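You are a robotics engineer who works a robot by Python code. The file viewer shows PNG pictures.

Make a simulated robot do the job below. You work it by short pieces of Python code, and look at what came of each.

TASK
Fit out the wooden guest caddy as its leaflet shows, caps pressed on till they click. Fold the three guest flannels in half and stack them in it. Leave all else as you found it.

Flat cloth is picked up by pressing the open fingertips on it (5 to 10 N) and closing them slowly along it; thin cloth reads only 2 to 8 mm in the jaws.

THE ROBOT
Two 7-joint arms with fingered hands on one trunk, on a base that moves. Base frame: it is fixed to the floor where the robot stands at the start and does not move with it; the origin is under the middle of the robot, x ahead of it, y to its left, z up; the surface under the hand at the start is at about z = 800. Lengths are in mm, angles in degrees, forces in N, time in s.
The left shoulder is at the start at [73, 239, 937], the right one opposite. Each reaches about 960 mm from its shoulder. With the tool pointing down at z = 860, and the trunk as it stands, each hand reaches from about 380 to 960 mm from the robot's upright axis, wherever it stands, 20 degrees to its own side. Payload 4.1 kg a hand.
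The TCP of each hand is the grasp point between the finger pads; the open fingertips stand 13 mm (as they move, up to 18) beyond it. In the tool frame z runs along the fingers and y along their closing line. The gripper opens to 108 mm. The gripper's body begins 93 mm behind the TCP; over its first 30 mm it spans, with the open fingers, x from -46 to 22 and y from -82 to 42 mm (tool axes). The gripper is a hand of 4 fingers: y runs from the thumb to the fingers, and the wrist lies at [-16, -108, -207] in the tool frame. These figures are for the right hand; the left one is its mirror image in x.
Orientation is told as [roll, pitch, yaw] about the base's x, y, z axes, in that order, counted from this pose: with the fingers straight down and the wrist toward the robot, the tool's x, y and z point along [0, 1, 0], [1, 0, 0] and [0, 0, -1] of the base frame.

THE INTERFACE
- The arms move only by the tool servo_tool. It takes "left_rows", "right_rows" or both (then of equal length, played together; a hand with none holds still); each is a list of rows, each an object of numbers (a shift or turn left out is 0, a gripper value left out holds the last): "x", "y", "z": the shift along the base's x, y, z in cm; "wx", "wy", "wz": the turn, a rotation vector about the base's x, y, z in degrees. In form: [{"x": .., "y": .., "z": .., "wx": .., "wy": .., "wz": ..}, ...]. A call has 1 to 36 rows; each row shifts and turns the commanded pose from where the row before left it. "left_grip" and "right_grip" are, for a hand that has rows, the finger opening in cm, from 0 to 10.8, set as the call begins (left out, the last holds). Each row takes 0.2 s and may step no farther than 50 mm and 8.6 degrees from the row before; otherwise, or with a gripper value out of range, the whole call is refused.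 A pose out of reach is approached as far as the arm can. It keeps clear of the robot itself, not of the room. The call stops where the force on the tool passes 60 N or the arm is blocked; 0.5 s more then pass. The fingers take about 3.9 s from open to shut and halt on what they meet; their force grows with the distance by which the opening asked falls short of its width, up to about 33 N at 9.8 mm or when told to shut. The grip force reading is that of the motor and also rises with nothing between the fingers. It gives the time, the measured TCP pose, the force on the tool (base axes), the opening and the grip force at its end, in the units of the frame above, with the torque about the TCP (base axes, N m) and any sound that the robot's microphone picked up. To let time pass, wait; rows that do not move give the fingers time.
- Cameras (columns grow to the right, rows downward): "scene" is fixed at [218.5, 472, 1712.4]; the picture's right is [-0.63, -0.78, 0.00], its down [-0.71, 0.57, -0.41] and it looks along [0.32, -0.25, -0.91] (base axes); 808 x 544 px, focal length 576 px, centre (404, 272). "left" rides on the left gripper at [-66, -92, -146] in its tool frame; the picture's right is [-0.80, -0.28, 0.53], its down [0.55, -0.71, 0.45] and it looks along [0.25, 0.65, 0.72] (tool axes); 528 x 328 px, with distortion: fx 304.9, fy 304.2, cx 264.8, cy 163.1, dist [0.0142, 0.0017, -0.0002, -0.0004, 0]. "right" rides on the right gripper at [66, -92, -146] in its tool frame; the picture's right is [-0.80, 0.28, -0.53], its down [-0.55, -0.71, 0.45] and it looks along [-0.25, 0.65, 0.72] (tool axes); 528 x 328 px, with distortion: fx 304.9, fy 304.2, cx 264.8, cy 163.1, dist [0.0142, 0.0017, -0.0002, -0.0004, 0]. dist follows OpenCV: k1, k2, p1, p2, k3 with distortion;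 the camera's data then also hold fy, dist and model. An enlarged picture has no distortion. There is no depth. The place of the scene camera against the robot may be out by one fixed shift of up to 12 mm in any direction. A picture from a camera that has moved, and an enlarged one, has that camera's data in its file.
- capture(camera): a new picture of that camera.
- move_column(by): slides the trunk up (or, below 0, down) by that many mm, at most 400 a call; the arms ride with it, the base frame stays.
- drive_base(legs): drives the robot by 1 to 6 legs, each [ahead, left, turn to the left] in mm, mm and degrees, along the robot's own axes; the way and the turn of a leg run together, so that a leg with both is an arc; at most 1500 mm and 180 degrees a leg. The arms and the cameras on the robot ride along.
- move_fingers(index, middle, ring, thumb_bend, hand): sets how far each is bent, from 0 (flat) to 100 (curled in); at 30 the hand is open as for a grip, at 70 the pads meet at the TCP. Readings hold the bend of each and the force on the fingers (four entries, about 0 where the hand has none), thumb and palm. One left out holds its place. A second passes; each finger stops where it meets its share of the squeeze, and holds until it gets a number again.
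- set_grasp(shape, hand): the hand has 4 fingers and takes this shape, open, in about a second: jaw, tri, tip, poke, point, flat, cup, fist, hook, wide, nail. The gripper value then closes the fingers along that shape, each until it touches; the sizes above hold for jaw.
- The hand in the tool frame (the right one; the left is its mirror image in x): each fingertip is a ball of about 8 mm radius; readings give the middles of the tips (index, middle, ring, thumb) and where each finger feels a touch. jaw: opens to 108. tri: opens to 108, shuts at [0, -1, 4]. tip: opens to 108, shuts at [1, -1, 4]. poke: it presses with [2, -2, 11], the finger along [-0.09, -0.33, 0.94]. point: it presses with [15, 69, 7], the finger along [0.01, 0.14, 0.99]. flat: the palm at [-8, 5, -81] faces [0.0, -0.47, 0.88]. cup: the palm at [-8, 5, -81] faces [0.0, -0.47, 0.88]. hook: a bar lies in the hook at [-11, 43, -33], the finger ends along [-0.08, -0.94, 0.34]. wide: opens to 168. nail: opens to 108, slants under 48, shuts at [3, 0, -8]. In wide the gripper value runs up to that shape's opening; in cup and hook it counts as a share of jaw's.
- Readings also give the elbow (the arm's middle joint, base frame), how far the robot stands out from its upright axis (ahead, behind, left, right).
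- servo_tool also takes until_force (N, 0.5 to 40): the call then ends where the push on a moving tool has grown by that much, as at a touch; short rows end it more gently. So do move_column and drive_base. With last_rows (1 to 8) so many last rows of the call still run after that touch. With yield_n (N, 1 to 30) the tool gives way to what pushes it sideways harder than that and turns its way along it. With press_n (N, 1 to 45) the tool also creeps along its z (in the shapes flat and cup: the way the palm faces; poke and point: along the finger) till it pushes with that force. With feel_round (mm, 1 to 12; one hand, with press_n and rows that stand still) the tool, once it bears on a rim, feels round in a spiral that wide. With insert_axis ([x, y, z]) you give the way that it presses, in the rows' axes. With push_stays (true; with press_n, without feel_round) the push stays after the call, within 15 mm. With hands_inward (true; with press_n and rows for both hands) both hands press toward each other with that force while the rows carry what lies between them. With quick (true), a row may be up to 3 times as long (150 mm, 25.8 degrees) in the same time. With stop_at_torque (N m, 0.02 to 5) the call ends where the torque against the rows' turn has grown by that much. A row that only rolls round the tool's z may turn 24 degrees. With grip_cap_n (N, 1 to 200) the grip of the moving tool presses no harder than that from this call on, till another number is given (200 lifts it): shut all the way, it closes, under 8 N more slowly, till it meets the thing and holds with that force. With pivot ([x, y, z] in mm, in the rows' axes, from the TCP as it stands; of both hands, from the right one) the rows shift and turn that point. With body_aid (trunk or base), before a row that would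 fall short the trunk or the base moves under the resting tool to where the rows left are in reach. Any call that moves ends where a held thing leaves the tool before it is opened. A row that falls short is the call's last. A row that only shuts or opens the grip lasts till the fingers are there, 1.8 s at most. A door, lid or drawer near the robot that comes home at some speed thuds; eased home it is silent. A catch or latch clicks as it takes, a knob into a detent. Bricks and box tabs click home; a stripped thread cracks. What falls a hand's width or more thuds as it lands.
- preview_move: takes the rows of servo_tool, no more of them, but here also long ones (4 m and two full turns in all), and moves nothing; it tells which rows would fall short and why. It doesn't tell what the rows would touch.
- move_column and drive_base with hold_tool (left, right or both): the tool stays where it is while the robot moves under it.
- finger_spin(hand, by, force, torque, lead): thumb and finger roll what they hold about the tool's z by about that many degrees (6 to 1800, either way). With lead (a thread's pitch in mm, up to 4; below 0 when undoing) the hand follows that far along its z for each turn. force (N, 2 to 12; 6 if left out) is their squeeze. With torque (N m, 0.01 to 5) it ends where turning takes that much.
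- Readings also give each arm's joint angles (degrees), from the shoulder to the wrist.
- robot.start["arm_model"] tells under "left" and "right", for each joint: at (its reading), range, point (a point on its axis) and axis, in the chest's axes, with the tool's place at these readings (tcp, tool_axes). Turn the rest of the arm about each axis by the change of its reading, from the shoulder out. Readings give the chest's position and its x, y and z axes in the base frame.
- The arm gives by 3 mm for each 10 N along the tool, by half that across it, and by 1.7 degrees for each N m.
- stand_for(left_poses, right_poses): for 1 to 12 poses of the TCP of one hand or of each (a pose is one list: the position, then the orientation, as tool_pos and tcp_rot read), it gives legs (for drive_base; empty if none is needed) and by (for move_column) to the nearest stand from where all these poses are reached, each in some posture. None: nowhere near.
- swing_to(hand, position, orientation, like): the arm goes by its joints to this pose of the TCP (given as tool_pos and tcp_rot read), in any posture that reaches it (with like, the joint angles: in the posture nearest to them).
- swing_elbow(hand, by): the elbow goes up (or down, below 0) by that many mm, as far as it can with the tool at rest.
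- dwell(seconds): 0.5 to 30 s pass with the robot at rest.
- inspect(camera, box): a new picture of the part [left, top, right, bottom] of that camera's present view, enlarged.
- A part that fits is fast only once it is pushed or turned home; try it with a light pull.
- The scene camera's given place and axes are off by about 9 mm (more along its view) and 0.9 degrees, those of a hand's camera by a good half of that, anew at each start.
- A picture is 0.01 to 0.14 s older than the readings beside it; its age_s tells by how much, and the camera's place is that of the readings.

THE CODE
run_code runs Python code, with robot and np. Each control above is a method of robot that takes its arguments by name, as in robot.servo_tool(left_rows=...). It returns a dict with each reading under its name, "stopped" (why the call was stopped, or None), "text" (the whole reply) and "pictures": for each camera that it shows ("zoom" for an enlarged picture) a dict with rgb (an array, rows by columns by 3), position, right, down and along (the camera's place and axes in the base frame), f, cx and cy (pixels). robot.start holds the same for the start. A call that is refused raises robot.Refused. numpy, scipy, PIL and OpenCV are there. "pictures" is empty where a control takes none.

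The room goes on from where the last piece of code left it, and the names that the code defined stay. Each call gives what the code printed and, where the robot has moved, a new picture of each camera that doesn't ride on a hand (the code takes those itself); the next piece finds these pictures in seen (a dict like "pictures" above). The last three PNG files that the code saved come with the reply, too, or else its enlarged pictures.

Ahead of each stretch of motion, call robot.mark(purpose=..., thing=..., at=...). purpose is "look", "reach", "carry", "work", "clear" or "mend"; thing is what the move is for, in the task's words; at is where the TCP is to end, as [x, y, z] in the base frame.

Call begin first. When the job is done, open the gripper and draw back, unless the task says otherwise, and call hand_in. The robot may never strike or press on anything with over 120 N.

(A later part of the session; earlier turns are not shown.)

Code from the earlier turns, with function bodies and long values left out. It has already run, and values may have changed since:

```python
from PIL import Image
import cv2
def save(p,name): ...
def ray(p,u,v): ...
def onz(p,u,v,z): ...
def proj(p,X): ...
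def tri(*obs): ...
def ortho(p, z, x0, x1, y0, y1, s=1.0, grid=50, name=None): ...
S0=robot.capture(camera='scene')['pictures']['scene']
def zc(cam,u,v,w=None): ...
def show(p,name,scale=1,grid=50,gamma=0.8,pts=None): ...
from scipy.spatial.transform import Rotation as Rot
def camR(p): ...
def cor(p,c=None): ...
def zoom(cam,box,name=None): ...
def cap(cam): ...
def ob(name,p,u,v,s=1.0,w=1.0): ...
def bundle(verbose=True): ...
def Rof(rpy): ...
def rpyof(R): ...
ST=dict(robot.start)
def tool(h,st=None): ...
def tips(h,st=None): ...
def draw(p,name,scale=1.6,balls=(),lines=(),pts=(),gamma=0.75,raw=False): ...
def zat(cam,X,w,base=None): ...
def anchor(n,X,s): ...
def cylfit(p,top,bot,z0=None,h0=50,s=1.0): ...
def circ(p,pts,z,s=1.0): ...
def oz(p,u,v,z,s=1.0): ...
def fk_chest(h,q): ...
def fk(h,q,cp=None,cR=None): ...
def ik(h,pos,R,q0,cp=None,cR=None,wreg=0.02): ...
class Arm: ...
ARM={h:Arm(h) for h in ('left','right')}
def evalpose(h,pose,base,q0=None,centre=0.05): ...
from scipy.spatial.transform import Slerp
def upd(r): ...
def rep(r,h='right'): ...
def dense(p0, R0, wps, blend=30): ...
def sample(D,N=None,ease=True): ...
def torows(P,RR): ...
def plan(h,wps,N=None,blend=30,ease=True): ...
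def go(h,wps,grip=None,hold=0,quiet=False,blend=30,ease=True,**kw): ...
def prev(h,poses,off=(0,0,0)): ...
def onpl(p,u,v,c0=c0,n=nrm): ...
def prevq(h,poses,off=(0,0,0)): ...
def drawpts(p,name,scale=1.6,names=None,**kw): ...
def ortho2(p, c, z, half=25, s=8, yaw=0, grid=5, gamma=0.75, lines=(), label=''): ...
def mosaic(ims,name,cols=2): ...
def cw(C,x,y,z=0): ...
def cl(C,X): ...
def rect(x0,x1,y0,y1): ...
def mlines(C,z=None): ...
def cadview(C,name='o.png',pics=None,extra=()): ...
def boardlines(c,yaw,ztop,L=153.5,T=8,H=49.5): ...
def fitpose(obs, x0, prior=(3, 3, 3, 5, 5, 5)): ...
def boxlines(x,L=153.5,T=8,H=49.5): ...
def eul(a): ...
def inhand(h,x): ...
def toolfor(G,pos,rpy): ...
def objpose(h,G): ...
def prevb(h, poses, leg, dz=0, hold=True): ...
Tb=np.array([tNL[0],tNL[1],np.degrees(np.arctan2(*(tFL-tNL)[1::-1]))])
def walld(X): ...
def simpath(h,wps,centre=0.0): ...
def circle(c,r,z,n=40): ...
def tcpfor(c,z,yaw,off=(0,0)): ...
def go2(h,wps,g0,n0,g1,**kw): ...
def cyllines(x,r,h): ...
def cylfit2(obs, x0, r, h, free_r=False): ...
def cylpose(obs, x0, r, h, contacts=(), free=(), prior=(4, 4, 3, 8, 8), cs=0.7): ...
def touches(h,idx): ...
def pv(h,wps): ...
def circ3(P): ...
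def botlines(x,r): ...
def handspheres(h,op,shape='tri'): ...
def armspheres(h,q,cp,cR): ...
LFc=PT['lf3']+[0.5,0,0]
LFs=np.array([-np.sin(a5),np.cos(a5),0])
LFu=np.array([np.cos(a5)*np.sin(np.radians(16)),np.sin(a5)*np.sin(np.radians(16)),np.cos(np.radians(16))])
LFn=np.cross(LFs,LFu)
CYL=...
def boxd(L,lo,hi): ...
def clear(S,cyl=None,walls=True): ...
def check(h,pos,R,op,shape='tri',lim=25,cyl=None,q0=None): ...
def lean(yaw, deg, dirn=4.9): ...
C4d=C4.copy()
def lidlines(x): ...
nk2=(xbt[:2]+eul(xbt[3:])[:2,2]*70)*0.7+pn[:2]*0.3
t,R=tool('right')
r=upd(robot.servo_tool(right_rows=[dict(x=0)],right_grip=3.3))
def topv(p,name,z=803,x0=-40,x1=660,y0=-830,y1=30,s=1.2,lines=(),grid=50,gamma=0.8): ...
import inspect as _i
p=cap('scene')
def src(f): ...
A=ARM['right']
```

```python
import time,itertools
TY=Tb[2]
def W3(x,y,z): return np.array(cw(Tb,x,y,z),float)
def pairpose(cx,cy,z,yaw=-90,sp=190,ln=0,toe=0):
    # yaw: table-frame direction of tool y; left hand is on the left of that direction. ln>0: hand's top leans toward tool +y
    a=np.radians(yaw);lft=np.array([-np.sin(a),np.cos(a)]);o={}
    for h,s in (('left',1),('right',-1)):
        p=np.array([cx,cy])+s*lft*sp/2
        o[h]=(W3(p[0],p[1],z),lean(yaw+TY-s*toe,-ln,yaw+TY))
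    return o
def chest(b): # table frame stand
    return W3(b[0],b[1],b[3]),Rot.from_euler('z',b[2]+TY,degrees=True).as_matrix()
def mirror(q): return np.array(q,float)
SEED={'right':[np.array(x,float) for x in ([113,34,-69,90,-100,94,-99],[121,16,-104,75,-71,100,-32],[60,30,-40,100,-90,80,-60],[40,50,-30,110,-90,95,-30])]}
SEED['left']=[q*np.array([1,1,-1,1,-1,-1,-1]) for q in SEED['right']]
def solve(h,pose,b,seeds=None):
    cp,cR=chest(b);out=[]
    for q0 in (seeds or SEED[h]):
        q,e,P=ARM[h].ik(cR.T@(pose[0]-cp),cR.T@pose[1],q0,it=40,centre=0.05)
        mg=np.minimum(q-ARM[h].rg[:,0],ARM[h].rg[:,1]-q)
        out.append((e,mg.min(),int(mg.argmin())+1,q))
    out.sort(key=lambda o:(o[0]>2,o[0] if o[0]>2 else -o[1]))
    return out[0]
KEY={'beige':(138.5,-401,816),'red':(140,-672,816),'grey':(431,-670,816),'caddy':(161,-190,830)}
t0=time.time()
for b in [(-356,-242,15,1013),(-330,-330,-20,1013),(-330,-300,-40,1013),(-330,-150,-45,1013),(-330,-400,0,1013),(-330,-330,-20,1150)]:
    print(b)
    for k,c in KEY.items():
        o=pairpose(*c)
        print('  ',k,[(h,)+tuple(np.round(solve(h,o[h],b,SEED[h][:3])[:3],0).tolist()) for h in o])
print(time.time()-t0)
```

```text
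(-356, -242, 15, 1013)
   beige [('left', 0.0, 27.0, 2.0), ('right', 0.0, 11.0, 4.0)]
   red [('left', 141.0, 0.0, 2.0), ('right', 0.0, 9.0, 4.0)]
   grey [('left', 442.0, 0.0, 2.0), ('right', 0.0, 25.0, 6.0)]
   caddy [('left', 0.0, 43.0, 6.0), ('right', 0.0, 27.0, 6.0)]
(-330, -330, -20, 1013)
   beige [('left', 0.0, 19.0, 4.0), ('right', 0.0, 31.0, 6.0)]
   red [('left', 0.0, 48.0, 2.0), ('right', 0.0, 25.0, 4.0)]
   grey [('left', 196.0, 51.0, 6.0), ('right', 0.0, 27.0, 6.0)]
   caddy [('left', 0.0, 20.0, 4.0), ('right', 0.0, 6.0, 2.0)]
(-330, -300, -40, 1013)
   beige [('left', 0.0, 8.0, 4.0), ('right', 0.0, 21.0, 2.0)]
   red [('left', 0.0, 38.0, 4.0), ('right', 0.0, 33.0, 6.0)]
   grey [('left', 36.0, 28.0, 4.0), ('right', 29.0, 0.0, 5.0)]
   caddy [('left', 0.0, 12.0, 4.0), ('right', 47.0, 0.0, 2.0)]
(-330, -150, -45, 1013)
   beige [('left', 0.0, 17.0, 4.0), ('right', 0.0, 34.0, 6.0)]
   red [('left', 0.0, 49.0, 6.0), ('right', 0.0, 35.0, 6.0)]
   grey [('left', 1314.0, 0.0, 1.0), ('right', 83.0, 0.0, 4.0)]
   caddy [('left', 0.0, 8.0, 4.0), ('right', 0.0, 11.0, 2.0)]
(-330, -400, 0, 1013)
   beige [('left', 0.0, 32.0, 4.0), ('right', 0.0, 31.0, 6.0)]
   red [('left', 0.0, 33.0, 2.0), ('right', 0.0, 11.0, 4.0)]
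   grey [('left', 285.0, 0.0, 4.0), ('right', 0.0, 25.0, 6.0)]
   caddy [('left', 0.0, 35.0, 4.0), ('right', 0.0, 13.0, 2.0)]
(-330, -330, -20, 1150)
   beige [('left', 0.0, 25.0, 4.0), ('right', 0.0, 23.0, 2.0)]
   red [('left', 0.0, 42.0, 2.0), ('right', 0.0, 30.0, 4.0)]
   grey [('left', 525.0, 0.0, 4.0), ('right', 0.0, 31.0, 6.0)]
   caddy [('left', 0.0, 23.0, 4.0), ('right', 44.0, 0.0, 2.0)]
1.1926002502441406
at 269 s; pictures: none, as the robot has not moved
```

```python
def spheres(h,pose,q,b,op=60,shape='jaw'):
    cp,cR=chest(b);S=handspheres(h,op,shape);S[:,:3]=S[:,:3]@pose[1].T+pose[0]
    return S,armspheres(h,q,cp,cR)
def ssd(A,B): 
    D=np.linalg.norm(A[:,None,:3]-B[None,:,:3],axis=2)-A[:,None,3]-B[None,:,3];return D.min()
def trunkd(S,b):
    cp,cR=chest(b);return (np.hypot(*(S[:,:2]-cp[:2]).T)-S[:,3]).min()
def evalpair(c,b,seeds=None,**kw):
    o=pairpose(*c,**kw);res={};SS={}
    for h in o:
        e,mg,j,q=solve(h,o[h],b,(seeds[h] if seeds else SEED[h][:3]));H,Aa=spheres(h,o[h],q,b);SS[h]=(H,Aa)
        res[h]=dict(e=round(e),mg=round(mg),j=j,q=q.round(),wall=round((walld(Aa[:,:3])-Aa[:,3]).min()),tr=round(trunkd(Aa[:9],b)),elb=Aa[3,:3].round())
    res['hh']=round(ssd(SS['left'][0],SS['right'][0]));res['aa']=round(min(ssd(SS['left'][1],np.vstack(SS['right'])),ssd(SS['left'][0],SS['right'][1])))
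    return res
def brief(r): return ' '.join('%s e%d mg%d(j%d) w%d t%d'%(h[0],r[h]['e'],r[h]['mg'],r[h]['j'],r[h]['wall'],r[h]['tr']) for h in ('left','right'))+' hh%d aa%d'%(r['hh'],r['aa'])
for b in [(-250,-400,-20,1013),(-250,-400,-30,1013),(-250,-340,-30,1013),(-250,-340,-40,1013),(-280,-400,-35,1013),(-250,-400,-30,940),(-300,-300,-20,1013),(-300,-330,-12,1013),(-330,-300,-15,1013)]:
    print(b)
    for k,c in KEY.items(): print('   ',k,brief(evalpair(c,b)))
```

```text
(-250, -400, -20, 1013)
    beige l e0 mg1(j4) w422 t387 r e0 mg24(j2) w130 t231 hh6 aa-31
    red l e0 mg29(j4) w151 t401 r e0 mg12(j4) w-87 t257 hh6 aa-25
    grey l e0 mg36(j4) w141 t441 r e0 mg27(j6) w-34 t414 hh6 aa-5
    caddy l e0 mg10(j4) w629 t488 r e23 mg0(j2) w203 t163 hh6 aa-28
(-250, -400, -30, 1013)
    beige l e35 mg0(j4) w427 t413 r e0 mg18(j2) w130 t231 hh6 aa-4
    red l e0 mg21(j4) w151 t402 r e0 mg20(j4) w-80 t257 hh6 aa-20
    grey l e0 mg44(j6) w151 t494 r e0 mg27(j6) w-9 t375 hh6 aa6
    caddy l e0 mg7(j4) w628 t488 r e80 mg0(j2) w200 t127 hh6 aa-9
(-250, -340, -30, 1013)
    beige l e16 mg0(j4) w422 t389 r e0 mg25(j2) w167 t215 hh6 aa-17
    red l e0 mg30(j4) w151 t424 r e0 mg18(j4) w-78 t292 hh6 aa-14
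    grey l e0 mg45(j4) w147 t469 r e0 mg29(j6) w9 t398 hh6 aa11
    caddy l e0 mg3(j4) w633 t458 r e0 mg1(j2) w248 t155 hh6 aa-24
(-250, -340, -40, 1013)
    beige l e60 mg0(j4) w426 t421 r e0 mg19(j2) w174 t215 hh6 aa9
    red l e0 mg21(j4) w151 t424 r e0 mg26(j4) w-61 t292 hh6 aa-7
    grey l e0 mg44(j6) w153 t510 r e0 mg26(j2) w40 t357 hh6 aa14
    caddy l e0 mg0(j4) w633 t458 r e40 mg0(j2) w252 t123 hh6 aa-21
(-280, -400, -35, 1013)
    beige l e14 mg0(j4) w424 t425 r e0 mg15(j2) w133 t224 hh6 aa-18
    red l e0 mg21(j4) w151 t430 r e0 mg29(j4) w-72 t284 hh6 aa-16
    grey l e0 mg43(j6) w148 t505 r e0 mg23(j2) w24 t348 hh6 aa8
    caddy l e0 mg11(j4) w626 t514 r e125 mg0(j2) w200 t114 hh6 aa-2
(-250, -400, -30, 940)
    beige l e26 mg0(j4) w425 t408 r e0 mg25(j2) w124 t219 hh6 aa-7
    red l e0 mg20(j4) w151 t403 r e0 mg20(j4) w-87 t257 hh6 aa-8
    grey l e0 mg41(j6) w152 t498 r e0 mg25(j6) w-1 t357 hh6 aa9
    caddy l e0 mg10(j4) w631 t488 r e21 mg0(j2) w205 t114 hh6 aa-19
(-300, -300, -20, 1013)
    beige l e0 mg16(j4) w422 t423 r e0 mg32(j6) w179 t261 hh6 aa-30
    red l e0 mg44(j2) w151 t450 r e0 mg19(j4) w-85 t356 hh6 aa-16
    grey l e724 mg0(j4) w-27 t238 r e0 mg28(j6) w22 t443 hh6 aa-40
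    caddy l e0 mg13(j4) w633 t487 r e0 mg11(j2) w268 t221 hh6 aa-27
(-300, -330, -12, 1013)
    beige l e0 mg20(j4) w422 t424 r e0 mg32(j6) w172 t263 hh6 aa-32
    red l e0 mg39(j2) w151 t433 r e0 mg13(j4) w-101 t337 hh6 aa-24
    grey l e371 mg4(j4) w42 t287 r e0 mg27(j6) w-10 t463 hh6 aa-91
    caddy l e0 mg19(j4) w633 t499 r e0 mg13(j2) w249 t237 hh6 aa-26
(-330, -300, -15, 1013)
    beige l e0 mg26(j4) w422 t453 r e0 mg32(j6) w177 t291 hh6 aa-31
    red l e0 mg38(j2) w151 t429 r e0 mg21(j4) w-88 t379 hh6 aa-20
    grey l e626 mg0(j4) w441 t313 r e0 mg27(j6) w26 t457 hh6 aa57
    caddy l e0 mg22(j4) w633 t515 r e0 mg14(j2) w267 t244 hh6 aa-25
at 269 s; pictures: none, as the robot has not moved
```

```python
from scipy.optimize import least_squares
def softsp(h,q,cp,cR,op=60,shape='jaw'):
    t,R,P,Ax=ARM[h].fk(q);t=cR@t+cp;R=cR@R
    S=HS[h].copy();S[:,:3]=S[:,:3]@R.T+t
    return t,R,S,armspheres(h,q,cp,cR)
HS={h:handspheres(h,60,'jaw')[-7:] for h in ('left','right')}
def optpair(c,b,q0=None,sp=200,wl=70,aa=45,mgq=14,freeb=False,ln=0,wori=1.0):
    o=pairpose(*c,sp=sp,ln=ln)
    if q0 is None:
        q0=np.concatenate([solve(h,o[h],b,SEED[h][:3])[3] for h in ('left','right')])
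    cp,cR=chest(b)
    def f(x,info=False):
        r=[];D={};I={}
        for i,h in enumerate(('left','right')):
            q=x[7*i:7*i+7];t,R,S,Aa=softsp(h,q,cp,cR);D[h]=np.vstack([S,Aa])
            w=Rot.from_matrix(o[h][1].T@R).as_rotvec(degrees=True)
            mg=np.minimum(q-ARM[h].rg[:,0],ARM[h].rg[:,1]-q);wd=walld(D[h][:,:3])-D[h][:,3]
            td=np.hypot(*(Aa[:9,:2]-cp[:2]).T)-Aa[:9,3]
            lf=boxd(np.stack([(D[h][:,:3]-LFc)@v for v in (LFs,LFu,LFn)],1),np.array([-88,-120,-1]),np.array([330,245,6]))-D[h][:,3]
            r+=[(t-o[h][0])*3,w*np.array([6,1.2,.8])*wori,np.maximum(mgq-mg,0)*3,np.maximum(wl-wd,0)*.7,np.maximum(200-td,0)*.5,np.maximum(50-lf,0)*.7]
            I[h]='e%.0f w%s mg%d(j%d) wall%d tr%d lf%d'%(np.linalg.norm(t-o[h][0]),w.round().astype(int).tolist(),mg.min(),mg.argmin()+1,wd.min(),td.min(),lf.min())
        A_,B_=D['left'],D['right'];DD=np.linalg.norm(A_[:,None,:3]-B_[None,:,:3],axis=2)-A_[:,None,3]-B_[None,:,3]
        r.append(np.maximum(aa-DD.min(1),0)*.8)
        if info: return 'L '+I['left']+' | R '+I['right']+' | aa%d'%DD.min()
        return np.concatenate(r)
    s=least_squares(f,q0,max_nfev=40)
    return s.cost,s.x,f(s.x,True)
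t0=time.time()
for b in [(-300,-300,-25,1013),(-270,-300,-35,1013),(-270,-200,-35,1013)]:
    print(b)
    for k,c in KEY.items():
        cst,x,inf=optpair(c,b);print('  ',k,round(cst),inf)
print(time.time()-t0)
```

```text
(-300, -300, -25, 1013)
   beige 64 L e0 w[0, -5, 6] mg18(j4) wall363 tr459 lf148 | R e0 w[0, 5, -6] mg20(j1) wall233 tr199 lf373 | aa41
   red 406 L e0 w[0, -3, 3] mg50(j4) wall93 tr473 lf183 | R e1 w[-1, 11, -3] mg7(j3) wall53 tr316 lf409 | aa42
   grey 32859 L e19 w[14, 61, 71] mg3(j4) wall100 tr377 lf90 | R e21 w[-11, -26, -19] mg9(j3) wall134 tr367 lf79 | aa-53
   caddy 410 L e1 w[-1, -5, 1] mg13(j6) wall577 tr497 lf139 | R e2 w[2, 1, -17] mg10(j2) wall263 tr199 lf364 | aa23
(-270, -300, -35, 1013)
   beige 141 L e0 w[0, -10, 12] mg11(j4) wall358 tr457 lf121 | R e0 w[0, 1, -1] mg25(j2) wall213 tr223 lf351 | aa44
   red 85 L e0 w[0, -2, 1] mg34(j4) wall94 tr474 lf149 | R e1 w[-1, 5, -4] mg11(j3) wall62 tr310 lf396 | aa42
   grey 82 L e1 w[0, 2, -2] mg24(j5) wall98 tr458 lf77 | R e1 w[0, 6, -10] mg18(j3) wall70 tr362 lf168 | aa39
   caddy 977 L e1 w[-1, -9, 5] mg10(j4) wall575 tr495 lf117 | R e3 w[2, 2, -31] mg7(j2) wall256 tr188 lf379 | aa19
(-270, -200, -35, 1013)
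   beige 47 L e0 w[0, -5, 6] mg13(j4) wall363 tr437 lf139 | R e0 w[0, 3, -4] mg19(j1) wall316 tr199 lf365 | aa42
   red 157 L e0 w[0, -5, 4] mg55(j2) wall93 tr473 lf147 | R e1 w[-1, 2, -1] mg10(j3) wall55 tr395 lf383 | aa40
   grey 157750 L e57 w[-10, 90, -49] mg-158(j6) wall88 tr396 lf180 | R e5 w[1, -5, 2] mg23(j6) wall96 tr411 lf148 | aa25
   caddy 144 L e0 w[0, -10, 10] mg11(j4) wall571 tr488 lf106 | R e0 w[0, 0, -2] mg14(j2) wall341 tr199 lf337 | aa39
4.738604784011841
at 269 s; pictures: none, as the robot has not moved
```

```python
r=robot.preview_move(right_rows=[dict(z=10),dict(y=-30,x=0)])
print({k:v for k,v in r.items() if k!='pictures'})
o=pairpose(*KEY['red'],sp=200)
for k,c in KEY.items():
    o=pairpose(*c,sp=200)
    print(k,{h:[*o[h][0].round(),*np.round(rpyof(o[h][1]))] for h in o})
    r=robot.stand_for(left_poses=[[*map(float,o['left'][0]),*map(float,rpyof(o['left'][1]))]],right_poses=[[*map(float,o['right'][0]),*map(float,rpyof(o['right'][1]))]])
    print('   ',r['text'][:300] if r else r)
show(S0,'s0.png',2)
```

```text
{'stopped': None, 'text': 'every row is in reach\nright fingertips at the last pose, as now bent (base frame): [[383.0, 69.0, 983.0], [367.0, 58.0, 983.0], [334.0, 73.0, 1046.0], [346.0, 103.0, 984.0]]', 'every row is in reach': '', 'right fingertips at the last pose, as now bent (base frame)': [[383.0, 69.0, 983.0], [367.0, 58.0, 983.0], [334.0, 73.0, 1046.0], [346.0, 103.0, 984.0]]}
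beige {'left': [np.float64(483.0), np.float64(24.0), np.float64(816.0), np.float64(0.0), np.float64(0.0), np.float64(-85.0)], 'right': [np.float64(284.0), np.float64(7.0), np.float64(816.0), np.float64(0.0), np.float64(0.0), np.float64(-85.0)]}
    legs: [[75.0, -75.0, 0.0]]
by: 0.0
red {'left': [np.float64(508.0), np.float64(-246.0), np.float64(816.0), np.float64(0.0), np.float64(0.0), np.float64(-85.0)], 'right': [np.float64(309.0), np.float64(-262.0), np.float64(816.0), np.float64(0.0), np.float64(0.0), np.float64(-85.0)]}
    legs: [[75.0, -150.0, 0.0], [0.0, 0.0, -30.0]]
by: 0.0
grey {'left': [np.float64(798.0), np.float64(-219.0), np.float64(816.0), np.float64(0.0), np.float64(0.0), np.float64(-85.0)], 'right': [np.float64(598.0), np.float64(-236.0), np.float64(816.0), np.float64(0.0), np.float64(0.0), np.float64(-85.0)]}
    legs: [[150.0, -225.0, 0.0], [0.0, 0.0, -60.0]]
by: 0.0
caddy {'left': [np.float64(488.0), np.float64(237.0), np.float64(830.0), np.float64(0.0), np.float64(0.0), np.float64(-85.0)], 'right': [np.float64(289.0), np.float64(220.0), np.float64(830.0), np.float64(0.0), np.float64(0.0), np.float64(-85.0)]}
    legs: [[150.0, 0.0, 0.0]]
by: 0.0
at 269 s; pictures: scene, s0.png
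```

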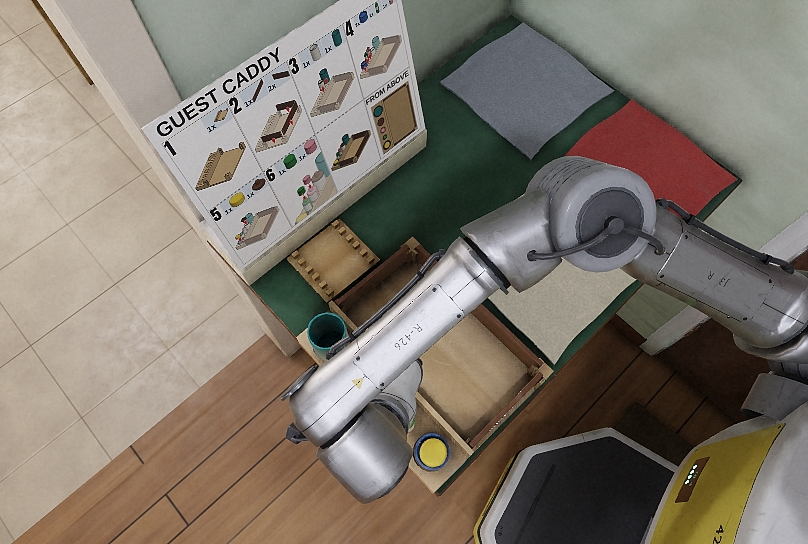

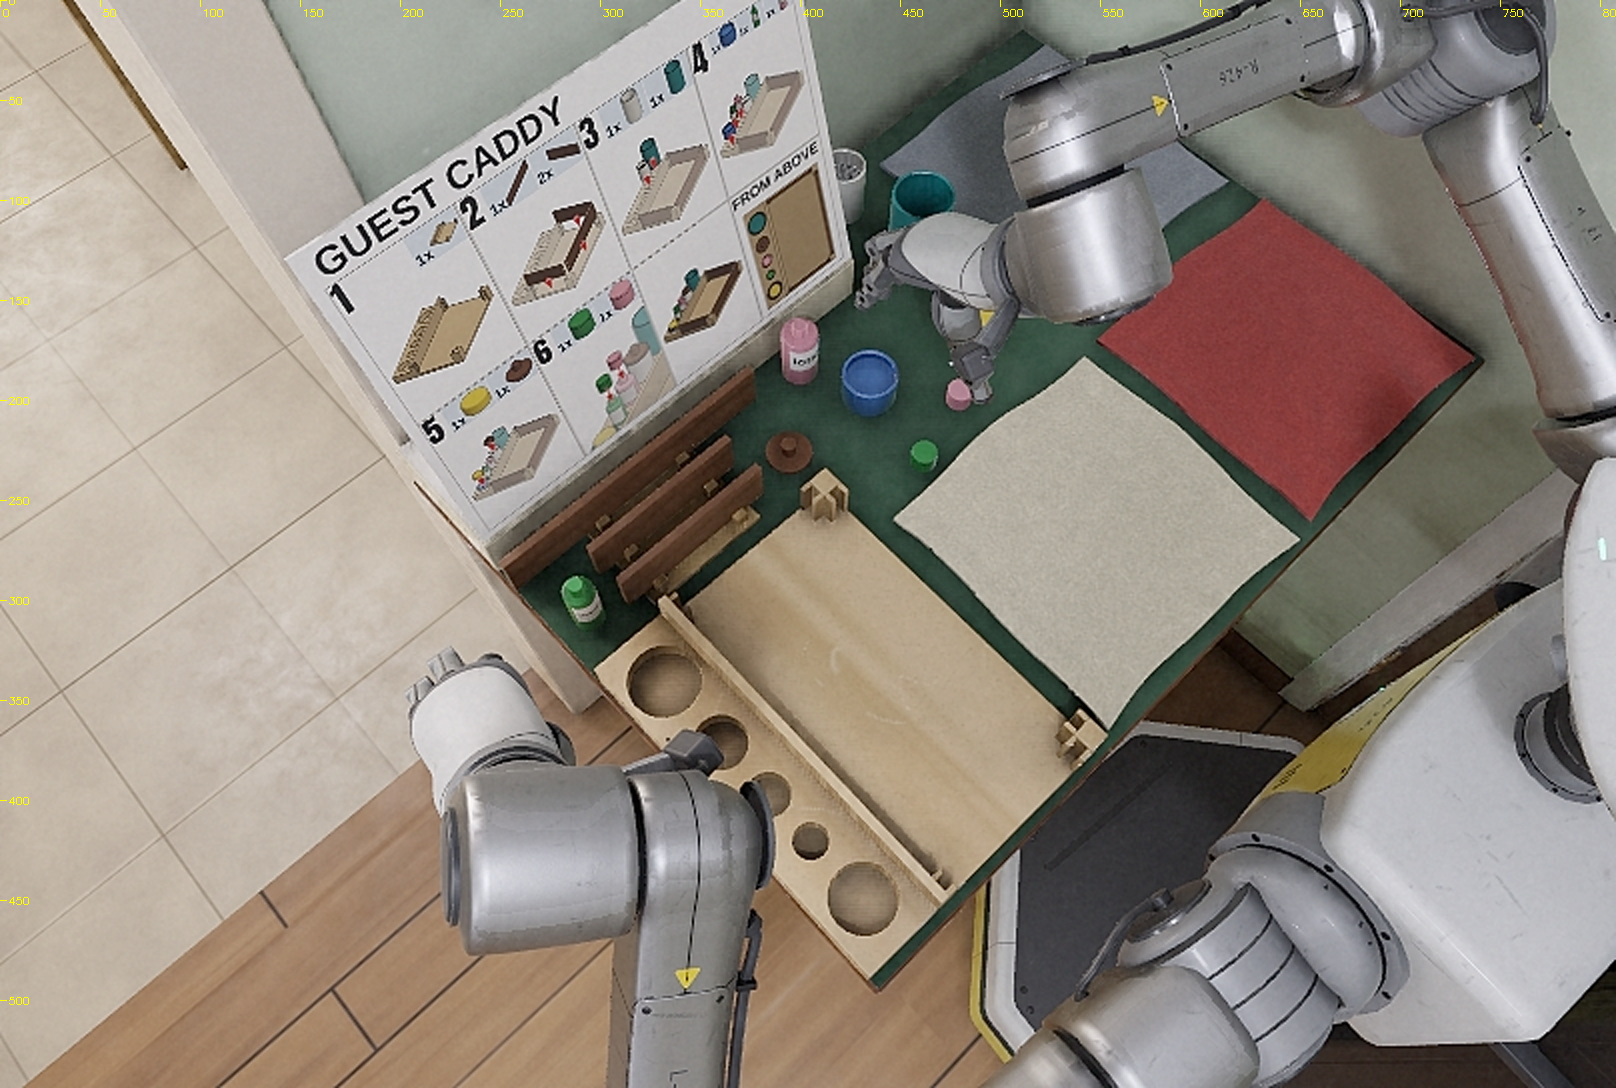

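```python
def pairpose(cx,cy,z,yaw=-90,sp=176,ln=0,toe=(4,4),out=(8,8)):
    # yaw: table direction of tool y. ln>0: hand's top leans toward tool +y. out: top leans away from the other hand
    a=np.radians(yaw);lft=np.array([-np.sin(a),np.cos(a)]);o={}
    for i,(h,s) in enumerate((('left',1),('right',-1))):
        p=np.array([cx,cy])+s*lft*sp/2;yw=yaw+TY-s*toe[i];b=np.radians(yw)
        R=Rot.from_rotvec(np.radians(-s*out[i])*np.array([np.cos(b),np.sin(b),0])).as_matrix()@Rof([0,0,yw])
        c=np.radians(yaw+TY);R=Rot.from_rotvec(np.radians(ln)*np.array([-np.sin(c),np.cos(c),0])).as_matrix()@R
        o[h]=(W3(p[0],p[1],z),R)
    return o
o=pairpose(*KEY['beige'])
for h in o: print(h,o[h][0].round(),np.round(rpyof(o[h][1]),1),'wrist',(o[h][0]+o[h][1]@np.array([16 if h=='left' else -16,-108,-207])).round())
HH=('left','right')
def rel(pose,b):
    cp,cR=chest(b);return cR.T@(pose[0]-cp),cR.T@pose[1]
def track(h,q,tgt,centre=0.0,step=40):
    t,R,_,_=ARM[h].fk(q);ang=np.degrees(Rot.from_matrix(tgt[1]@R.T).magnitude())
    n=max(1,int(max(np.linalg.norm(tgt[0]-t)/step,ang/7)));sl=Slerp([0,1],Rot.from_matrix(np.array([R,tgt[1]])));em=0
    for s in np.linspace(0,1,n+1)[1:]:
        q,e,_=ARM[h].ik(t*(1-s)+tgt[0]*s,sl(s).as_matrix(),q,it=12 if centre else 25,centre=centre);em=max(em,e)
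    return q,em
def state(qs,b):
    cp,cR=chest(b);D={};s=''
    for h in HH:
        t,R,S,Aa=softsp(h,qs[h],cp,cR);D[h]=np.vstack([S,Aa]);q=qs[h];mg=np.minimum(q-ARM[h].rg[:,0],ARM[h].rg[:,1]-q)
        lf=boxd(np.stack([(D[h][:,:3]-LFc)@v for v in (LFs,LFu,LFn)],1),np.array([-88,-120,-1]),np.array([330,245,6]))-D[h][:,3]
        s+='%s mg%d(j%d) wall%d tr%d lf%d ez%d | '%(h[0],mg.min(),mg.argmin()+1,(walld(D[h][:,:3])-D[h][:,3]).min(),(np.hypot(*(Aa[:9,:2]-cp[:2]).T)-Aa[:9,3]).min(),lf.min(),Aa[3,2])
    return s+'aa%d'%ssd(D['left'],D['right'])
def simseq(seq,centre=0.0,qs=None,**kw):
    qs=dict(qs or {h:np.array(ST[h+'_joint angles'],float) for h in HH})
    for name,c,b in seq:
        o=pairpose(*c,**kw);E=[]
        for h in HH: qs[h],e=track(h,qs[h],rel(o[h],b),centre);E.append(round(e))
        if name: print('  %-7s e%s %s'%(name,E,state(qs,b)))
    return qs
def fullseq(A,G):
    return [('',(138.5,-401,1000),A),('beige',KEY['beige'],A),('',(138.5,-401,960),A),('cad_hi',(161,-95,960),A),('cad_lo',(161,-180,835),A),('',(161,-180,930),A),('',(140,-672,900),A),('red',KEY['red'],A),('',(140,-672,960),A),('cad_hi',(161,-95,960),A),('cad_lo',(161,-180,835),A),('',(161,-180,930),A),('',(431,-670,900),G),('grey',KEY['grey'],G)]
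for A_,G_ in [((-270,-200,-35,1013),(-250,-320,-35,1013)),((-270,-120,-42,1013),(-230,-320,-42,1013)),((-320,-160,-38,1013),(-230,-340,-38,1013))]:
    for cen in (0,0.02):
        print(A_,G_,cen);qs=simseq(fullseq(A_,G_),cen)
```

```text
left [471.  23. 816.] [ -8.    0.  -89.1] wrist [ 514.  132. 1019.]
right [296.   8. 816.] [  8.    0.  -81.1] wrist [ 235.  108. 1019.]
(-270, -200, -35, 1013) (-250, -320, -35, 1013) 0
  beige   e[0, 0] l mg13(j4) wall363 tr430 lf101 ez911 | r mg25(j4) wall176 tr218 lf368 ez1240 | aa33
  cad_hi  e[0, 0] l mg14(j4) wall669 tr485 lf172 ez1004 | r mg14(j2) wall359 tr150 lf386 ez1276 | aa35
  cad_lo  e[0, 0] l mg6(j4) wall584 tr460 lf137 ez1022 | r mg14(j2) wall338 tr208 lf352 ez1238 | aa30
  red     e[0, 0] l mg48(j2) wall92 tr461 lf129 ez951 | r mg23(j4) wall-26 tr389 lf395 ez1226 | aa47
  cad_hi  e[0, 0] l mg4(j5) wall669 tr459 lf172 ez1246 | r mg14(j1) wall363 tr134 lf386 ez1287 | aa-37
  cad_lo  e[0, 0] l mg6(j4) wall584 tr460 lf137 ez1105 | r mg14(j2) wall345 tr190 lf352 ez1253 | aa29
  grey    e[0, 0] l mg28(j4) wall94 tr464 lf52 ez1008 | r mg31(j3) wall29 tr379 lf162 ez1174 | aa30
(-270, -200, -35, 1013) (-250, -320, -35, 1013) 0.02
  beige   e[39, 0] l mg0(j2) wall385 tr442 lf141 ez1210 | r mg25(j4) wall195 tr218 lf368 ez1259 | aa47
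  cad_hi  e[0, 0] l mg15(j4) wall669 tr485 lf172 ez1055 | r mg14(j2) wall362 tr137 lf386 ez1285 | aa37
  cad_lo  e[0, 0] l mg10(j4) wall584 tr464 lf137 ez1191 | r mg14(j2) wall340 tr205 lf352 ez1241 | aa27
  red     e[370, 0] l mg0(j1) wall344 tr472 lf49 ez1203 | r mg23(j4) wall-39 tr389 lf395 ez1208 | aa294
  cad_hi  e[0, 0] l mg15(j4) wall669 tr485 lf172 ez1060 | r mg14(j2) wall362 tr137 lf386 ez1285 | aa35
  cad_lo  e[0, 0] l mg10(j4) wall584 tr464 lf137 ez1187 | r mg14(j2) wall340 tr205 lf352 ez1241 | aa27
  grey    e[395, 0] l mg0(j1) wall370 tr472 lf3 ez1203 | r mg36(j6) wall11 tr394 lf162 ez1155 | aa263
(-270, -120, -42, 1013) (-230, -320, -42, 1013) 0
  beige   e[0, 0] l mg17(j4) wall363 tr449 lf76 ez906 | r mg25(j4) wall183 tr254 lf368 ez1234 | aa41
  cad_hi  e[0, 0] l mg9(j4) wall669 tr462 lf172 ez993 | r mg18(j6) wall415 tr171 lf386 ez1295 | aa36
  cad_lo  e[0, 0] l mg4(j4) wall584 tr447 lf137 ez1002 | r mg19(j2) wall394 tr228 lf352 ez1250 | aa31
  red     e[0, 0] l mg46(j2) wall92 tr456 lf146 ez957 | r mg31(j3) wall42 tr456 lf395 ez1212 | aa47
  cad_hi  e[0, 0] l mg11(j4) wall669 tr461 lf172 ez1074 | r mg17(j1) wall420 tr154 lf386 ez1307 | aa36
  cad_lo  e[0, 0] l mg8(j4) wall584 tr447 lf137 ez1173 | r mg19(j2) wall403 tr210 lf352 ez1264 | aa32
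  grey    e[302, 0] l mg0(j1) wall282 tr474 lf-10 ez1200 | r mg31(j2) wall37 tr357 lf162 ez1167 | aa216
(-270, -120, -42, 1013) (-230, -320, -42, 1013) 0.02
  beige   e[50, 0] l mg0(j2) wall389 tr463 lf133 ez1201 | r mg25(j4) wall203 tr254 lf368 ez1253 | aa66
  cad_hi  e[0, 0] l mg11(j4) wall669 tr461 lf172 ez1053 | r mg18(j1) wall418 tr160 lf386 ez1303 | aa36
  cad_lo  e[0, 0] l mg8(j4) wall584 tr448 lf137 ez1193 | r mg19(j2) wall395 tr228 lf352 ez1250 | aa32
  red     e[399, 0] l mg0(j1) wall361 tr472 lf26 ez1202 | r mg35(j4) wall26 tr456 lf395 ez1185 | aa333
  cad_hi  e[0, 0] l mg11(j4) wall669 tr461 lf172 ez1054 | r mg18(j1) wall418 tr160 lf386 ez1303 | aa36
  cad_lo  e[0, 0] l mg8(j4) wall584 tr448 lf137 ez1193 | r mg19(j2) wall395 tr228 lf352 ez1250 | aa32
  grey    e[302, 0] l mg0(j1) wall276 tr473 lf-9 ez1201 | r mg32(j2) wall21 tr370 lf162 ez1152 | aa211
(-320, -160, -38, 1013) (-230, -340, -38, 1013) 0
  beige   e[0, 0] l mg23(j4) wall363 tr486 lf136 ez914 | r mg31(j6) wall180 tr280 lf368 ez1228 | aa36
  cad_hi  e[0, 0] l mg21(j4) wall669 tr520 lf172 ez1039 | r mg14(j2) wall388 tr172 lf386 ez1266 | aa40
  cad_lo  e[0, 0] l mg14(j4) wall584 tr502 lf137 ez1038 | r mg15(j2) wall363 tr233 lf352 ez1226 | aa33
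  red     e[0, 0] l mg45(j2) wall92 tr455 lf190 ez960 | r mg32(j3) wall17 tr451 lf395 ez1213 | aa47
  cad_hi  e[0, 0] l mg21(j4) wall669 tr520 lf172 ez1039 | r mg14(j2) wall391 tr161 lf386 ez1274 | aa41
  cad_lo  e[0, 0] l mg14(j4) wall584 tr502 lf137 ez1038 | r mg15(j2) wall369 tr220 lf352 ez1237 | aa34
  grey    e[0, 0] l mg38(j6) wall94 tr500 lf10 ez968 | r mg34(j3) wall16 tr367 lf162 ez1176 | aa46
(-320, -160, -38, 1013) (-230, -340, -38, 1013) 0.02
  beige   e[56, 0] l mg0(j1) wall391 tr474 lf141 ez1199 | r mg33(j4) wall200 tr280 lf368 ez1247 | aa58
  cad_hi  e[0, 0] l mg22(j4) wall669 tr521 lf172 ez1094 | r mg15(j2) wall394 tr153 lf386 ez1280 | aa42
  cad_lo  e[0, 0] l mg20(j5) wall584 tr495 lf137 ez1207 | r mg15(j2) wall367 tr222 lf352 ez1235 | aa43
  red     e[403, 0] l mg0(j1) wall380 tr472 lf50 ez1203 | r mg37(j4) wall2 tr451 lf395 ez1192 | aa330
  cad_hi  e[0, 0] l mg22(j4) wall669 tr521 lf172 ez1097 | r mg15(j2) wall394 tr153 lf386 ez1280 | aa41
  cad_lo  e[0, 0] l mg21(j5) wall584 tr496 lf137 ez1205 | r mg15(j2) wall367 tr222 lf352 ez1235 | aa44
  grey    e[322, 0] l mg0(j1) wall301 tr473 lf-9 ez1202 | r mg35(j2) wall3 tr377 lf162 ez1163 | aa220
at 269 s; pictures: none, as the robot has not moved
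```

```python
def obst(S):
    P=S[:,:3];r=S[:,3];a=np.radians(TY);d=P[:,:2]-np.array(Tb[:2]);L=np.stack([d@[np.cos(a),np.sin(a)],d@[-np.sin(a),np.cos(a)],P[:,2]],1)
    lf=boxd(np.stack([(P-LFc)@v for v in (LFs,LFu,LFn)],1),np.array([-88,-120,-1]),np.array([330,245,6]))-r
    cad=np.minimum(boxd(L,np.array([0,-73,700]),np.array([325,5,897])),boxd(L,np.array([0,-255,700]),np.array([325,5,861])))-r
    tab=boxd(L,np.array([0,-800,760]),np.array([590,0,803]))-r
    return np.array([(walld(P)-r).min(),lf.min(),min(cad.min(),tab.min()),(586-L[:,0]-r).min()])
def family(h,pose,b,step=7):
    cp,cR=chest(b);tg=rel(pose,b);q=None
    for q0 in SEED[h][:3]:
        q1,e,P=ARM[h].ik(*tg,q0,it=40,centre=0.03)
        if e<2 and np.sign(q1[5])==np.sign(q0[5]): q=q1;break
    if q is None: return []
    out=[]
    for sg in (1,-1):
        qq=q.copy();prev=None;L=[]
        for k in range(30):
            t,R,P,Ax=ARM[h].fk(qq);J=np.vstack([np.cross(Ax,t-P).T,Ax.T*300]);n=np.linalg.svd(J)[2][-1]
            if prev is None: n=n*np.sign(n[2])*sg
            elif n@prev<0: n=-n
            prev=n
            if k or sg==1: L.append(qq)
            qq,e,_=ARM[h].ik(*tg,qq+n*step*1.5,it=6)
            if e>2 or np.minimum(qq-ARM[h].rg[:,0],ARM[h].rg[:,1]-qq).min()<1: break
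        out=(L if sg==1 else L[::-1]+out)
    res=[]
    for qq in out:
        Aa=armspheres(h,qq,cp,cR);mg=np.minimum(qq-ARM[h].rg[:,0],ARM[h].rg[:,1]-qq).min()
        res.append((qq,mg,obst(Aa),(np.hypot(*(Aa[:9,:2]-cp[:2]).T)-Aa[:9,3]).min(),Aa[3,2]-b[3]))
    return res
def score(F):
    if not F: return -9,0,None
    s=np.array([min(f[1]/12,f[2][0]/60,f[2][1]/50,f[2][2]/50,f[2][3]/0.1 if f[2][3]<0 else 9,(f[3]-110)/60) for f in F])
    return s.max(),int((s>0.8).sum()),F[int(s.argmax())]
KEY['cad_hi']=(161,-95,960);KEY['caddy']=(161,-180,835)
t0=time.time();RES={}
for bx,by in [(-330,-150),(-330,-50),(-280,-100),(-280,0),(-260,60),(-220,130),(-330,60)]:
  for hd in (-45,-55,-65):
    b=(bx,by,hd,1070);row=[]
    for k in ('beige','red','caddy','cad_hi'):
        o=pairpose(*KEY[k]);row+=[score(family(h,o[h],b))[:2] for h in HH]
    RES[b]=row;print(b,' '.join('%4.1f/%-2d'%r for r in row))
print(time.time()-t0)
```

```text
(-330, -150, -45, 1070)  1.7/12  1.7/13  2.4/14  1.5/4   1.1/25  0.6/0   1.6/8   0.7/0 
(-330, -150, -55, 1070)  1.3/15  1.7/12  2.4/18  1.8/6   1.0/6   0.1/0   1.3/5   0.2/0 
(-330, -150, -65, 1070)  1.0/20  1.5/10  2.4/26  2.1/15  0.8/1  -9.0/0   1.2/3  -9.0/0 
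(-330, -50, -45, 1070)  1.7/15  1.7/11 -9.0/0   2.1/15  1.1/20  1.1/9   1.6/13  1.6/5 
(-330, -50, -55, 1070)  1.7/12  1.7/13  2.4/27  2.0/15  1.1/12  1.0/6   1.2/8   1.1/4 
(-330, -50, -65, 1070)  1.7/14  1.7/14  2.4/27  2.0/14  0.9/5   0.4/0   1.0/5   0.6/0 
(-280, -100, -45, 1070)  1.7/19  1.7/12  2.4/13  1.5/4   0.5/0   1.1/7   0.8/0   1.3/3 
(-280, -100, -55, 1070)  1.3/14  1.7/12  2.4/16  1.8/10  0.3/0   0.7/0   0.5/0   0.9/1 
(-280, -100, -65, 1070)  0.8/0   1.7/11  2.4/22  2.1/15 -9.0/0   0.4/0   0.3/0   0.5/0 
(-280, 0, -45, 1070)  1.7/23  1.7/10 -9.0/0   2.0/15  0.9/10  1.1/9   0.7/0   2.0/6 
(-280, 0, -55, 1070)  1.7/17  1.7/12  2.4/31  2.0/15  0.5/0   1.1/8   0.5/0   1.8/5 
(-280, 0, -65, 1070)  1.7/13  1.7/13  2.4/25  2.0/14  0.4/0   1.1/8   0.3/0   1.3/4 
(-260, 60, -45, 1070)  1.7/17  1.7/11 -9.0/0   2.0/15  1.1/17  1.1/10  0.6/0   1.8/7 
(-260, 60, -55, 1070)  1.6/21  1.7/11 -9.0/0   2.0/15  0.7/0   1.1/9   0.5/0   1.8/6 
(-260, 60, -65, 1070)  1.5/14  1.7/13  2.4/32  2.0/14  0.5/0   1.1/10  0.0/0   1.8/6 
(-220, 130, -45, 1070)  1.7/15  1.7/13 -9.0/0   2.0/16  1.1/21  1.1/11  0.6/0   1.6/8 
(-220, 130, -55, 1070)  1.5/23  1.7/13 -9.0/0   2.0/15  0.9/6   1.1/12  0.1/0   1.6/8 
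(-220, 130, -65, 1070)  1.4/15  1.7/14 -9.0/0   2.0/15  0.5/0   1.1/11 -9.0/0   1.6/7 
(-330, 60, -45, 1070)  1.7/13  1.7/11 -9.0/0   2.0/14  1.1/21  1.1/13  1.6/22  2.5/8 
(-330, 60, -55, 1070)  1.7/17  1.7/13 -9.0/0   2.0/14  1.1/19  1.1/11  1.6/14  2.0/7 
(-330, 60, -65, 1070)  1.7/13  1.7/15 -9.0/0   2.0/14  1.1/13  1.1/10  1.1/8   1.5/6 
5.159929275512695
at 269 s; pictures: none, as the robot has not moved
```

```python
t0=time.time()
o=pairpose(*KEY['grey'])
for bx,by in [(-250,-200),(-250,-280),(-250,-360),(-215,-200),(-215,-280),(-215,-360),(-180,-240),(-180,-320),(-290,-330)]:
  s=''
  for hd in (-35,-42,-50,-58):
    b=(bx,by,hd,1030);row=[score(family(h,o[h],b))[:2] for h in HH];s+=' | '+' '.join('%4.1f/%-2d'%r for r in row)
  print((bx,by),s)
for b in [(-215,-280,-50,1030),(-250,-320,-45,1030)]:
  for h in HH:
    print(b,h)
    for f in family(h,o[h],b)[::2]: print('   ',f[0].round(),round(f[1]),f[2].round(),round(f[3]),round(f[4]))
```

```text
(-250, -200)  | -9.0/0   1.6/6  | -9.0/0   1.9/13 | -9.0/0   2.0/13 | -512.1/0   0.6/0 
(-250, -280)  | -9.0/0   1.3/3  | -508.9/0   1.5/5  | -512.0/0   1.6/14 | -511.9/0   0.6/0 
(-250, -360)  | -512.0/0   1.0/2  | -512.0/0   1.3/3  | -511.9/0   1.1/5  | -512.1/0   0.3/0 
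(-215, -200)  | -9.0/0   1.5/5  | -9.0/0   1.7/7  | -512.1/0   2.0/14 | -512.0/0   1.6/14
(-215, -280)  | -509.1/0   1.2/3  | -512.0/0   1.4/4  | -511.9/0   1.6/6  | -511.9/0   1.3/14
(-215, -360)  | -512.0/0   1.0/2  | -511.9/0   1.3/3  | -512.1/0   1.3/4  | -512.1/0   0.8/2 
(-180, -240)  | -509.3/0   1.3/3  | -512.0/0   1.5/4  | -511.9/0   1.8/6  | -511.9/0   1.8/14
(-180, -320)  | -512.0/0   0.9/2  | -511.9/0   1.2/2  | -512.2/0   1.5/4  | -512.1/0   1.3/6 
(-290, -330)  | -9.0/0   1.2/3  | -498.6/0   1.5/7  | -512.0/0   0.6/0  | -512.0/0  -9.0/0 
(-215, -280, -50, 1030) left
    [  99.   54. -118.   60.  160.  -45.  -47.] 4 [135.  35. 122. -51.] 504 122
    [  94.   57. -107.   63.  146.  -45.  -39.] 18 [141.  22. 122. -51.] 514 103
    [ 88.  59. -94.  66. 133. -48. -32.] 31 [147.  12. 122. -51.] 523 78
    [ 81.  59. -80.  68. 121. -52. -26.] 43 [150.   2. 122. -51.] 529 47
    [ 73.  58. -66.  69. 110. -58. -22.] 54 [150.  -5. 115. -51.] 532 12
    [ 66.  55. -51.  69. 100. -65. -20.] 50 [150.  -8.  80. -51.] 530 -26
    [ 60.  50. -37.  69.  89. -73. -19.] 42 [150. -10.  44. -51.] 521 -65
    [ 57.  44. -23.  69.  78. -81. -20.] 34 [150.  -7.  15. -51.] 507 -100
    [ 55.  36. -10.  68.  67. -89. -23.] 26 [150.   6.   8. -51.] 489 -127
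    [ 56.  29.   3.  66.  55. -97. -28.] 18 [150.  22.   4. -51.] 470 -143
    [  58.   22.   15.   64.   42. -102.  -34.] 13 [145.  47.   1. -51.] 454 -146
    [  61.   16.   27.   62.   29. -106.  -41.] 9 [140.  76.  10. -51.] 442 -137
    [  66.   11.   39.   59.   15. -107.  -49.] 8 [134.  91.  28. -51.] 434 -119
    [  71.    8.   51.   56.    2. -107.  -56.] 8 [130.  91.  53. -51.] 431 -94
    [  77.    7.   65.   53.  -12. -105.  -63.] 10 [126.  91.  81. -51.] 430 -66
    [  82.    6.   78.   50.  -25. -101.  -69.] 14 [124.  91. 111. -51.] 430 -36
    [ 87.   7.  92.  48. -38. -97. -74.] 18 [122.  91. 122. -51.] 432 -6
    [ 92.   9. 106.  46. -51. -92. -77.] 23 [121.  91. 122. -51.] 434 23
    [ 97.  12. 120.  44. -64. -86. -80.] 27 [120.  91. 122. -51.] 437 50
    [100.  15. 134.  43. -78. -81. -82.] 13 [120.  91. 122. -51.] 440 74
(-215, -280, -50, 1030) right
    [ 130.   -8. -145.   58.  -44.   50.  -75.] 2 [122. 190. 122. 218.] 278 175
    [ 126.   -4. -135.   56.  -59.   56.  -70.] 12 [123. 190. 122. 213.] 302 166
    [ 120.   -0. -123.   55.  -73.   64.  -67.] 23 [ 98. 190. 122. 210.] 325 150
    [ 114.    3. -111.   55.  -87.   71.  -66.] 26 [ 70. 190. 122. 209.] 347 128
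    [ 108.    4.  -98.   55. -100.   79.  -66.] 27 [ 46. 190. 122. 209.] 366 99
    [ 101.    5.  -85.   56. -113.   87.  -68.] 28 [ 28. 190. 122. 211.] 380 65
    [  95.    4.  -73.   57. -127.   94.  -72.] 21 [ 18. 190. 122. 215.] 388 28
    [  88.    3.  -61.   59. -140.  100.  -77.] 15 [ 16. 190. 122. 220.] 388 -11
    [  82.   -0.  -49.   61. -154.  106.  -83.] 9 [ 23. 190.  97. 227.] 381 -50
(-250, -320, -45, 1030) left
    [  95.   48. -111.   49.  158.  -53.  -51.] 6 [133.  50. 122. -51.] 501 93
    [ 90.  51. -98.  52. 144. -54. -44.] 20 [138.  38. 122. -51.] 510 76
    [ 84.  52. -85.  55. 131. -57. -38.] 33 [142.  29. 122. -51.] 517 52
    [ 78.  52. -71.  57. 118. -61. -33.] 46 [146.  21. 119. -51.] 521 22
    [ 72.  50. -56.  58. 106. -67. -30.] 48 [148.  17.  87. -51.] 521 -10
    [ 67.  47. -42.  58.  94. -73. -29.] 42 [150.  15.  58. -51.] 515 -43
    [ 63.  41. -28.  58.  82. -81. -29.] 34 [149.  19.  38. -51.] 505 -74
    [ 61.  35. -14.  57.  70. -88. -31.] 27 [148.  29.  36. -51.] 491 -97
    [ 61.  29.  -1.  56.  57. -94. -35.] 21 [145.  46.  36. -51.] 476 -111
    [ 63.  23.  12.  53.  44. -99. -40.] 16 [141.  67.  34. -51.] 462 -113
    [  66.   18.   25.   51.   30. -102.  -46.] 13 [136.  88.  43. -51.] 452 -104
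    [  70.   14.   38.   47.   17. -103.  -53.] 12 [132.  91.  60. -51.] 446 -87
    [  75.   11.   51.   44.    3. -102.  -59.] 13 [128.  91.  82. -51.] 443 -65
    [  79.   10.   65.   41.  -11. -100.  -64.] 15 [126.  91. 106. -51.] 442 -41
    [ 84.  10.  78.  38. -25. -97. -69.] 18 [124.  91. 122. -51.] 443 -17
    [ 88.  11.  93.  35. -38. -93. -72.] 22 [122.  91. 122. -51.] 445 5
    [ 92.  13. 107.  33. -52. -89. -75.] 26 [121.  91. 122. -51.] 447 25
    [ 95.  15. 121.  31. -66. -85. -76.] 26 [121.  91. 122. -51.] 449 42
    [ 97.  18. 136.  30. -80. -81. -77.] 11 [121.  91. 122. -51.] 452 57
(-250, -320, -45, 1030) right
    [ 127.   -7. -142.   53.  -49.   57.  -71.] 5 [123. 190. 122. 214.] 293 159
    [ 122.   -3. -130.   51.  -64.   63.  -68.] 17 [ 96. 190. 122. 211.] 315 148
    [ 117.   -0. -118.   51.  -78.   70.  -66.] 23 [ 68. 190. 122. 208.] 336 130
    [ 111.    2. -105.   50.  -92.   77.  -65.] 25 [ 44. 190. 122. 208.] 354 107
    [ 105.    3.  -92.   51. -105.   85.  -66.] 26 [ 24. 190. 122. 209.] 369 79
    [  99.    3.  -80.   52. -119.   92.  -68.] 23 [ 11. 190. 122. 211.] 379 47
    [  92.    2.  -67.   54. -133.   98.  -72.] 17 [  4. 190. 122. 215.] 383 12
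    [  86.    0.  -55.   56. -147.  104.  -77.] 11 [  5. 190. 122. 221.] 381 -25
    [  80.   -3.  -44.   58. -161.  108.  -84.] 3 [ 15. 190.  87. 228.] 372 -61
at 269 s; pictures: none, as the robot has not moved
```

```python
import cv2
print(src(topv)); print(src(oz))
topv(S0,'top0.png',z=803,x0=-30,x1=600,y0=-830,y1=-220,s=1.8)
```

```text
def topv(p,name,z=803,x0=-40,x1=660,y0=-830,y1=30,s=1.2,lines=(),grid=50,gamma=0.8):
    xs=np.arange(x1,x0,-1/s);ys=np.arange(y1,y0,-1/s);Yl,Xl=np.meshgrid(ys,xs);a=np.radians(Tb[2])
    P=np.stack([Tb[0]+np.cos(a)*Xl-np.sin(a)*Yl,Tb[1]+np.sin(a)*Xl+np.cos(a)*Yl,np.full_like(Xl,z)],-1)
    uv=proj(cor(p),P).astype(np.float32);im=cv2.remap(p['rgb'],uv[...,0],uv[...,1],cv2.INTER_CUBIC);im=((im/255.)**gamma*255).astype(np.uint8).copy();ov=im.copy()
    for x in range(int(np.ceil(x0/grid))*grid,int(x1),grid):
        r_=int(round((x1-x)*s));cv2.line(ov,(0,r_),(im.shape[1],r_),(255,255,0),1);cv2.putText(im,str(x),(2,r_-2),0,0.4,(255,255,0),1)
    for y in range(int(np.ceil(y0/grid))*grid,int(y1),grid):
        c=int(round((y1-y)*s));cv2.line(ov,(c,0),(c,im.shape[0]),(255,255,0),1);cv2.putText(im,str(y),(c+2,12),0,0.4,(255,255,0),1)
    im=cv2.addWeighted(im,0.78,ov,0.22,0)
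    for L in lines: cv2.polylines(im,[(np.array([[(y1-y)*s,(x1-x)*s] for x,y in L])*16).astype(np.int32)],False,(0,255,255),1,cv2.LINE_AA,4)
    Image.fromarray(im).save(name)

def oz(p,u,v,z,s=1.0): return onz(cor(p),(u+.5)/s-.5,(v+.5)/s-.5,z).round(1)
at 269 s; pictures: top0.png
```

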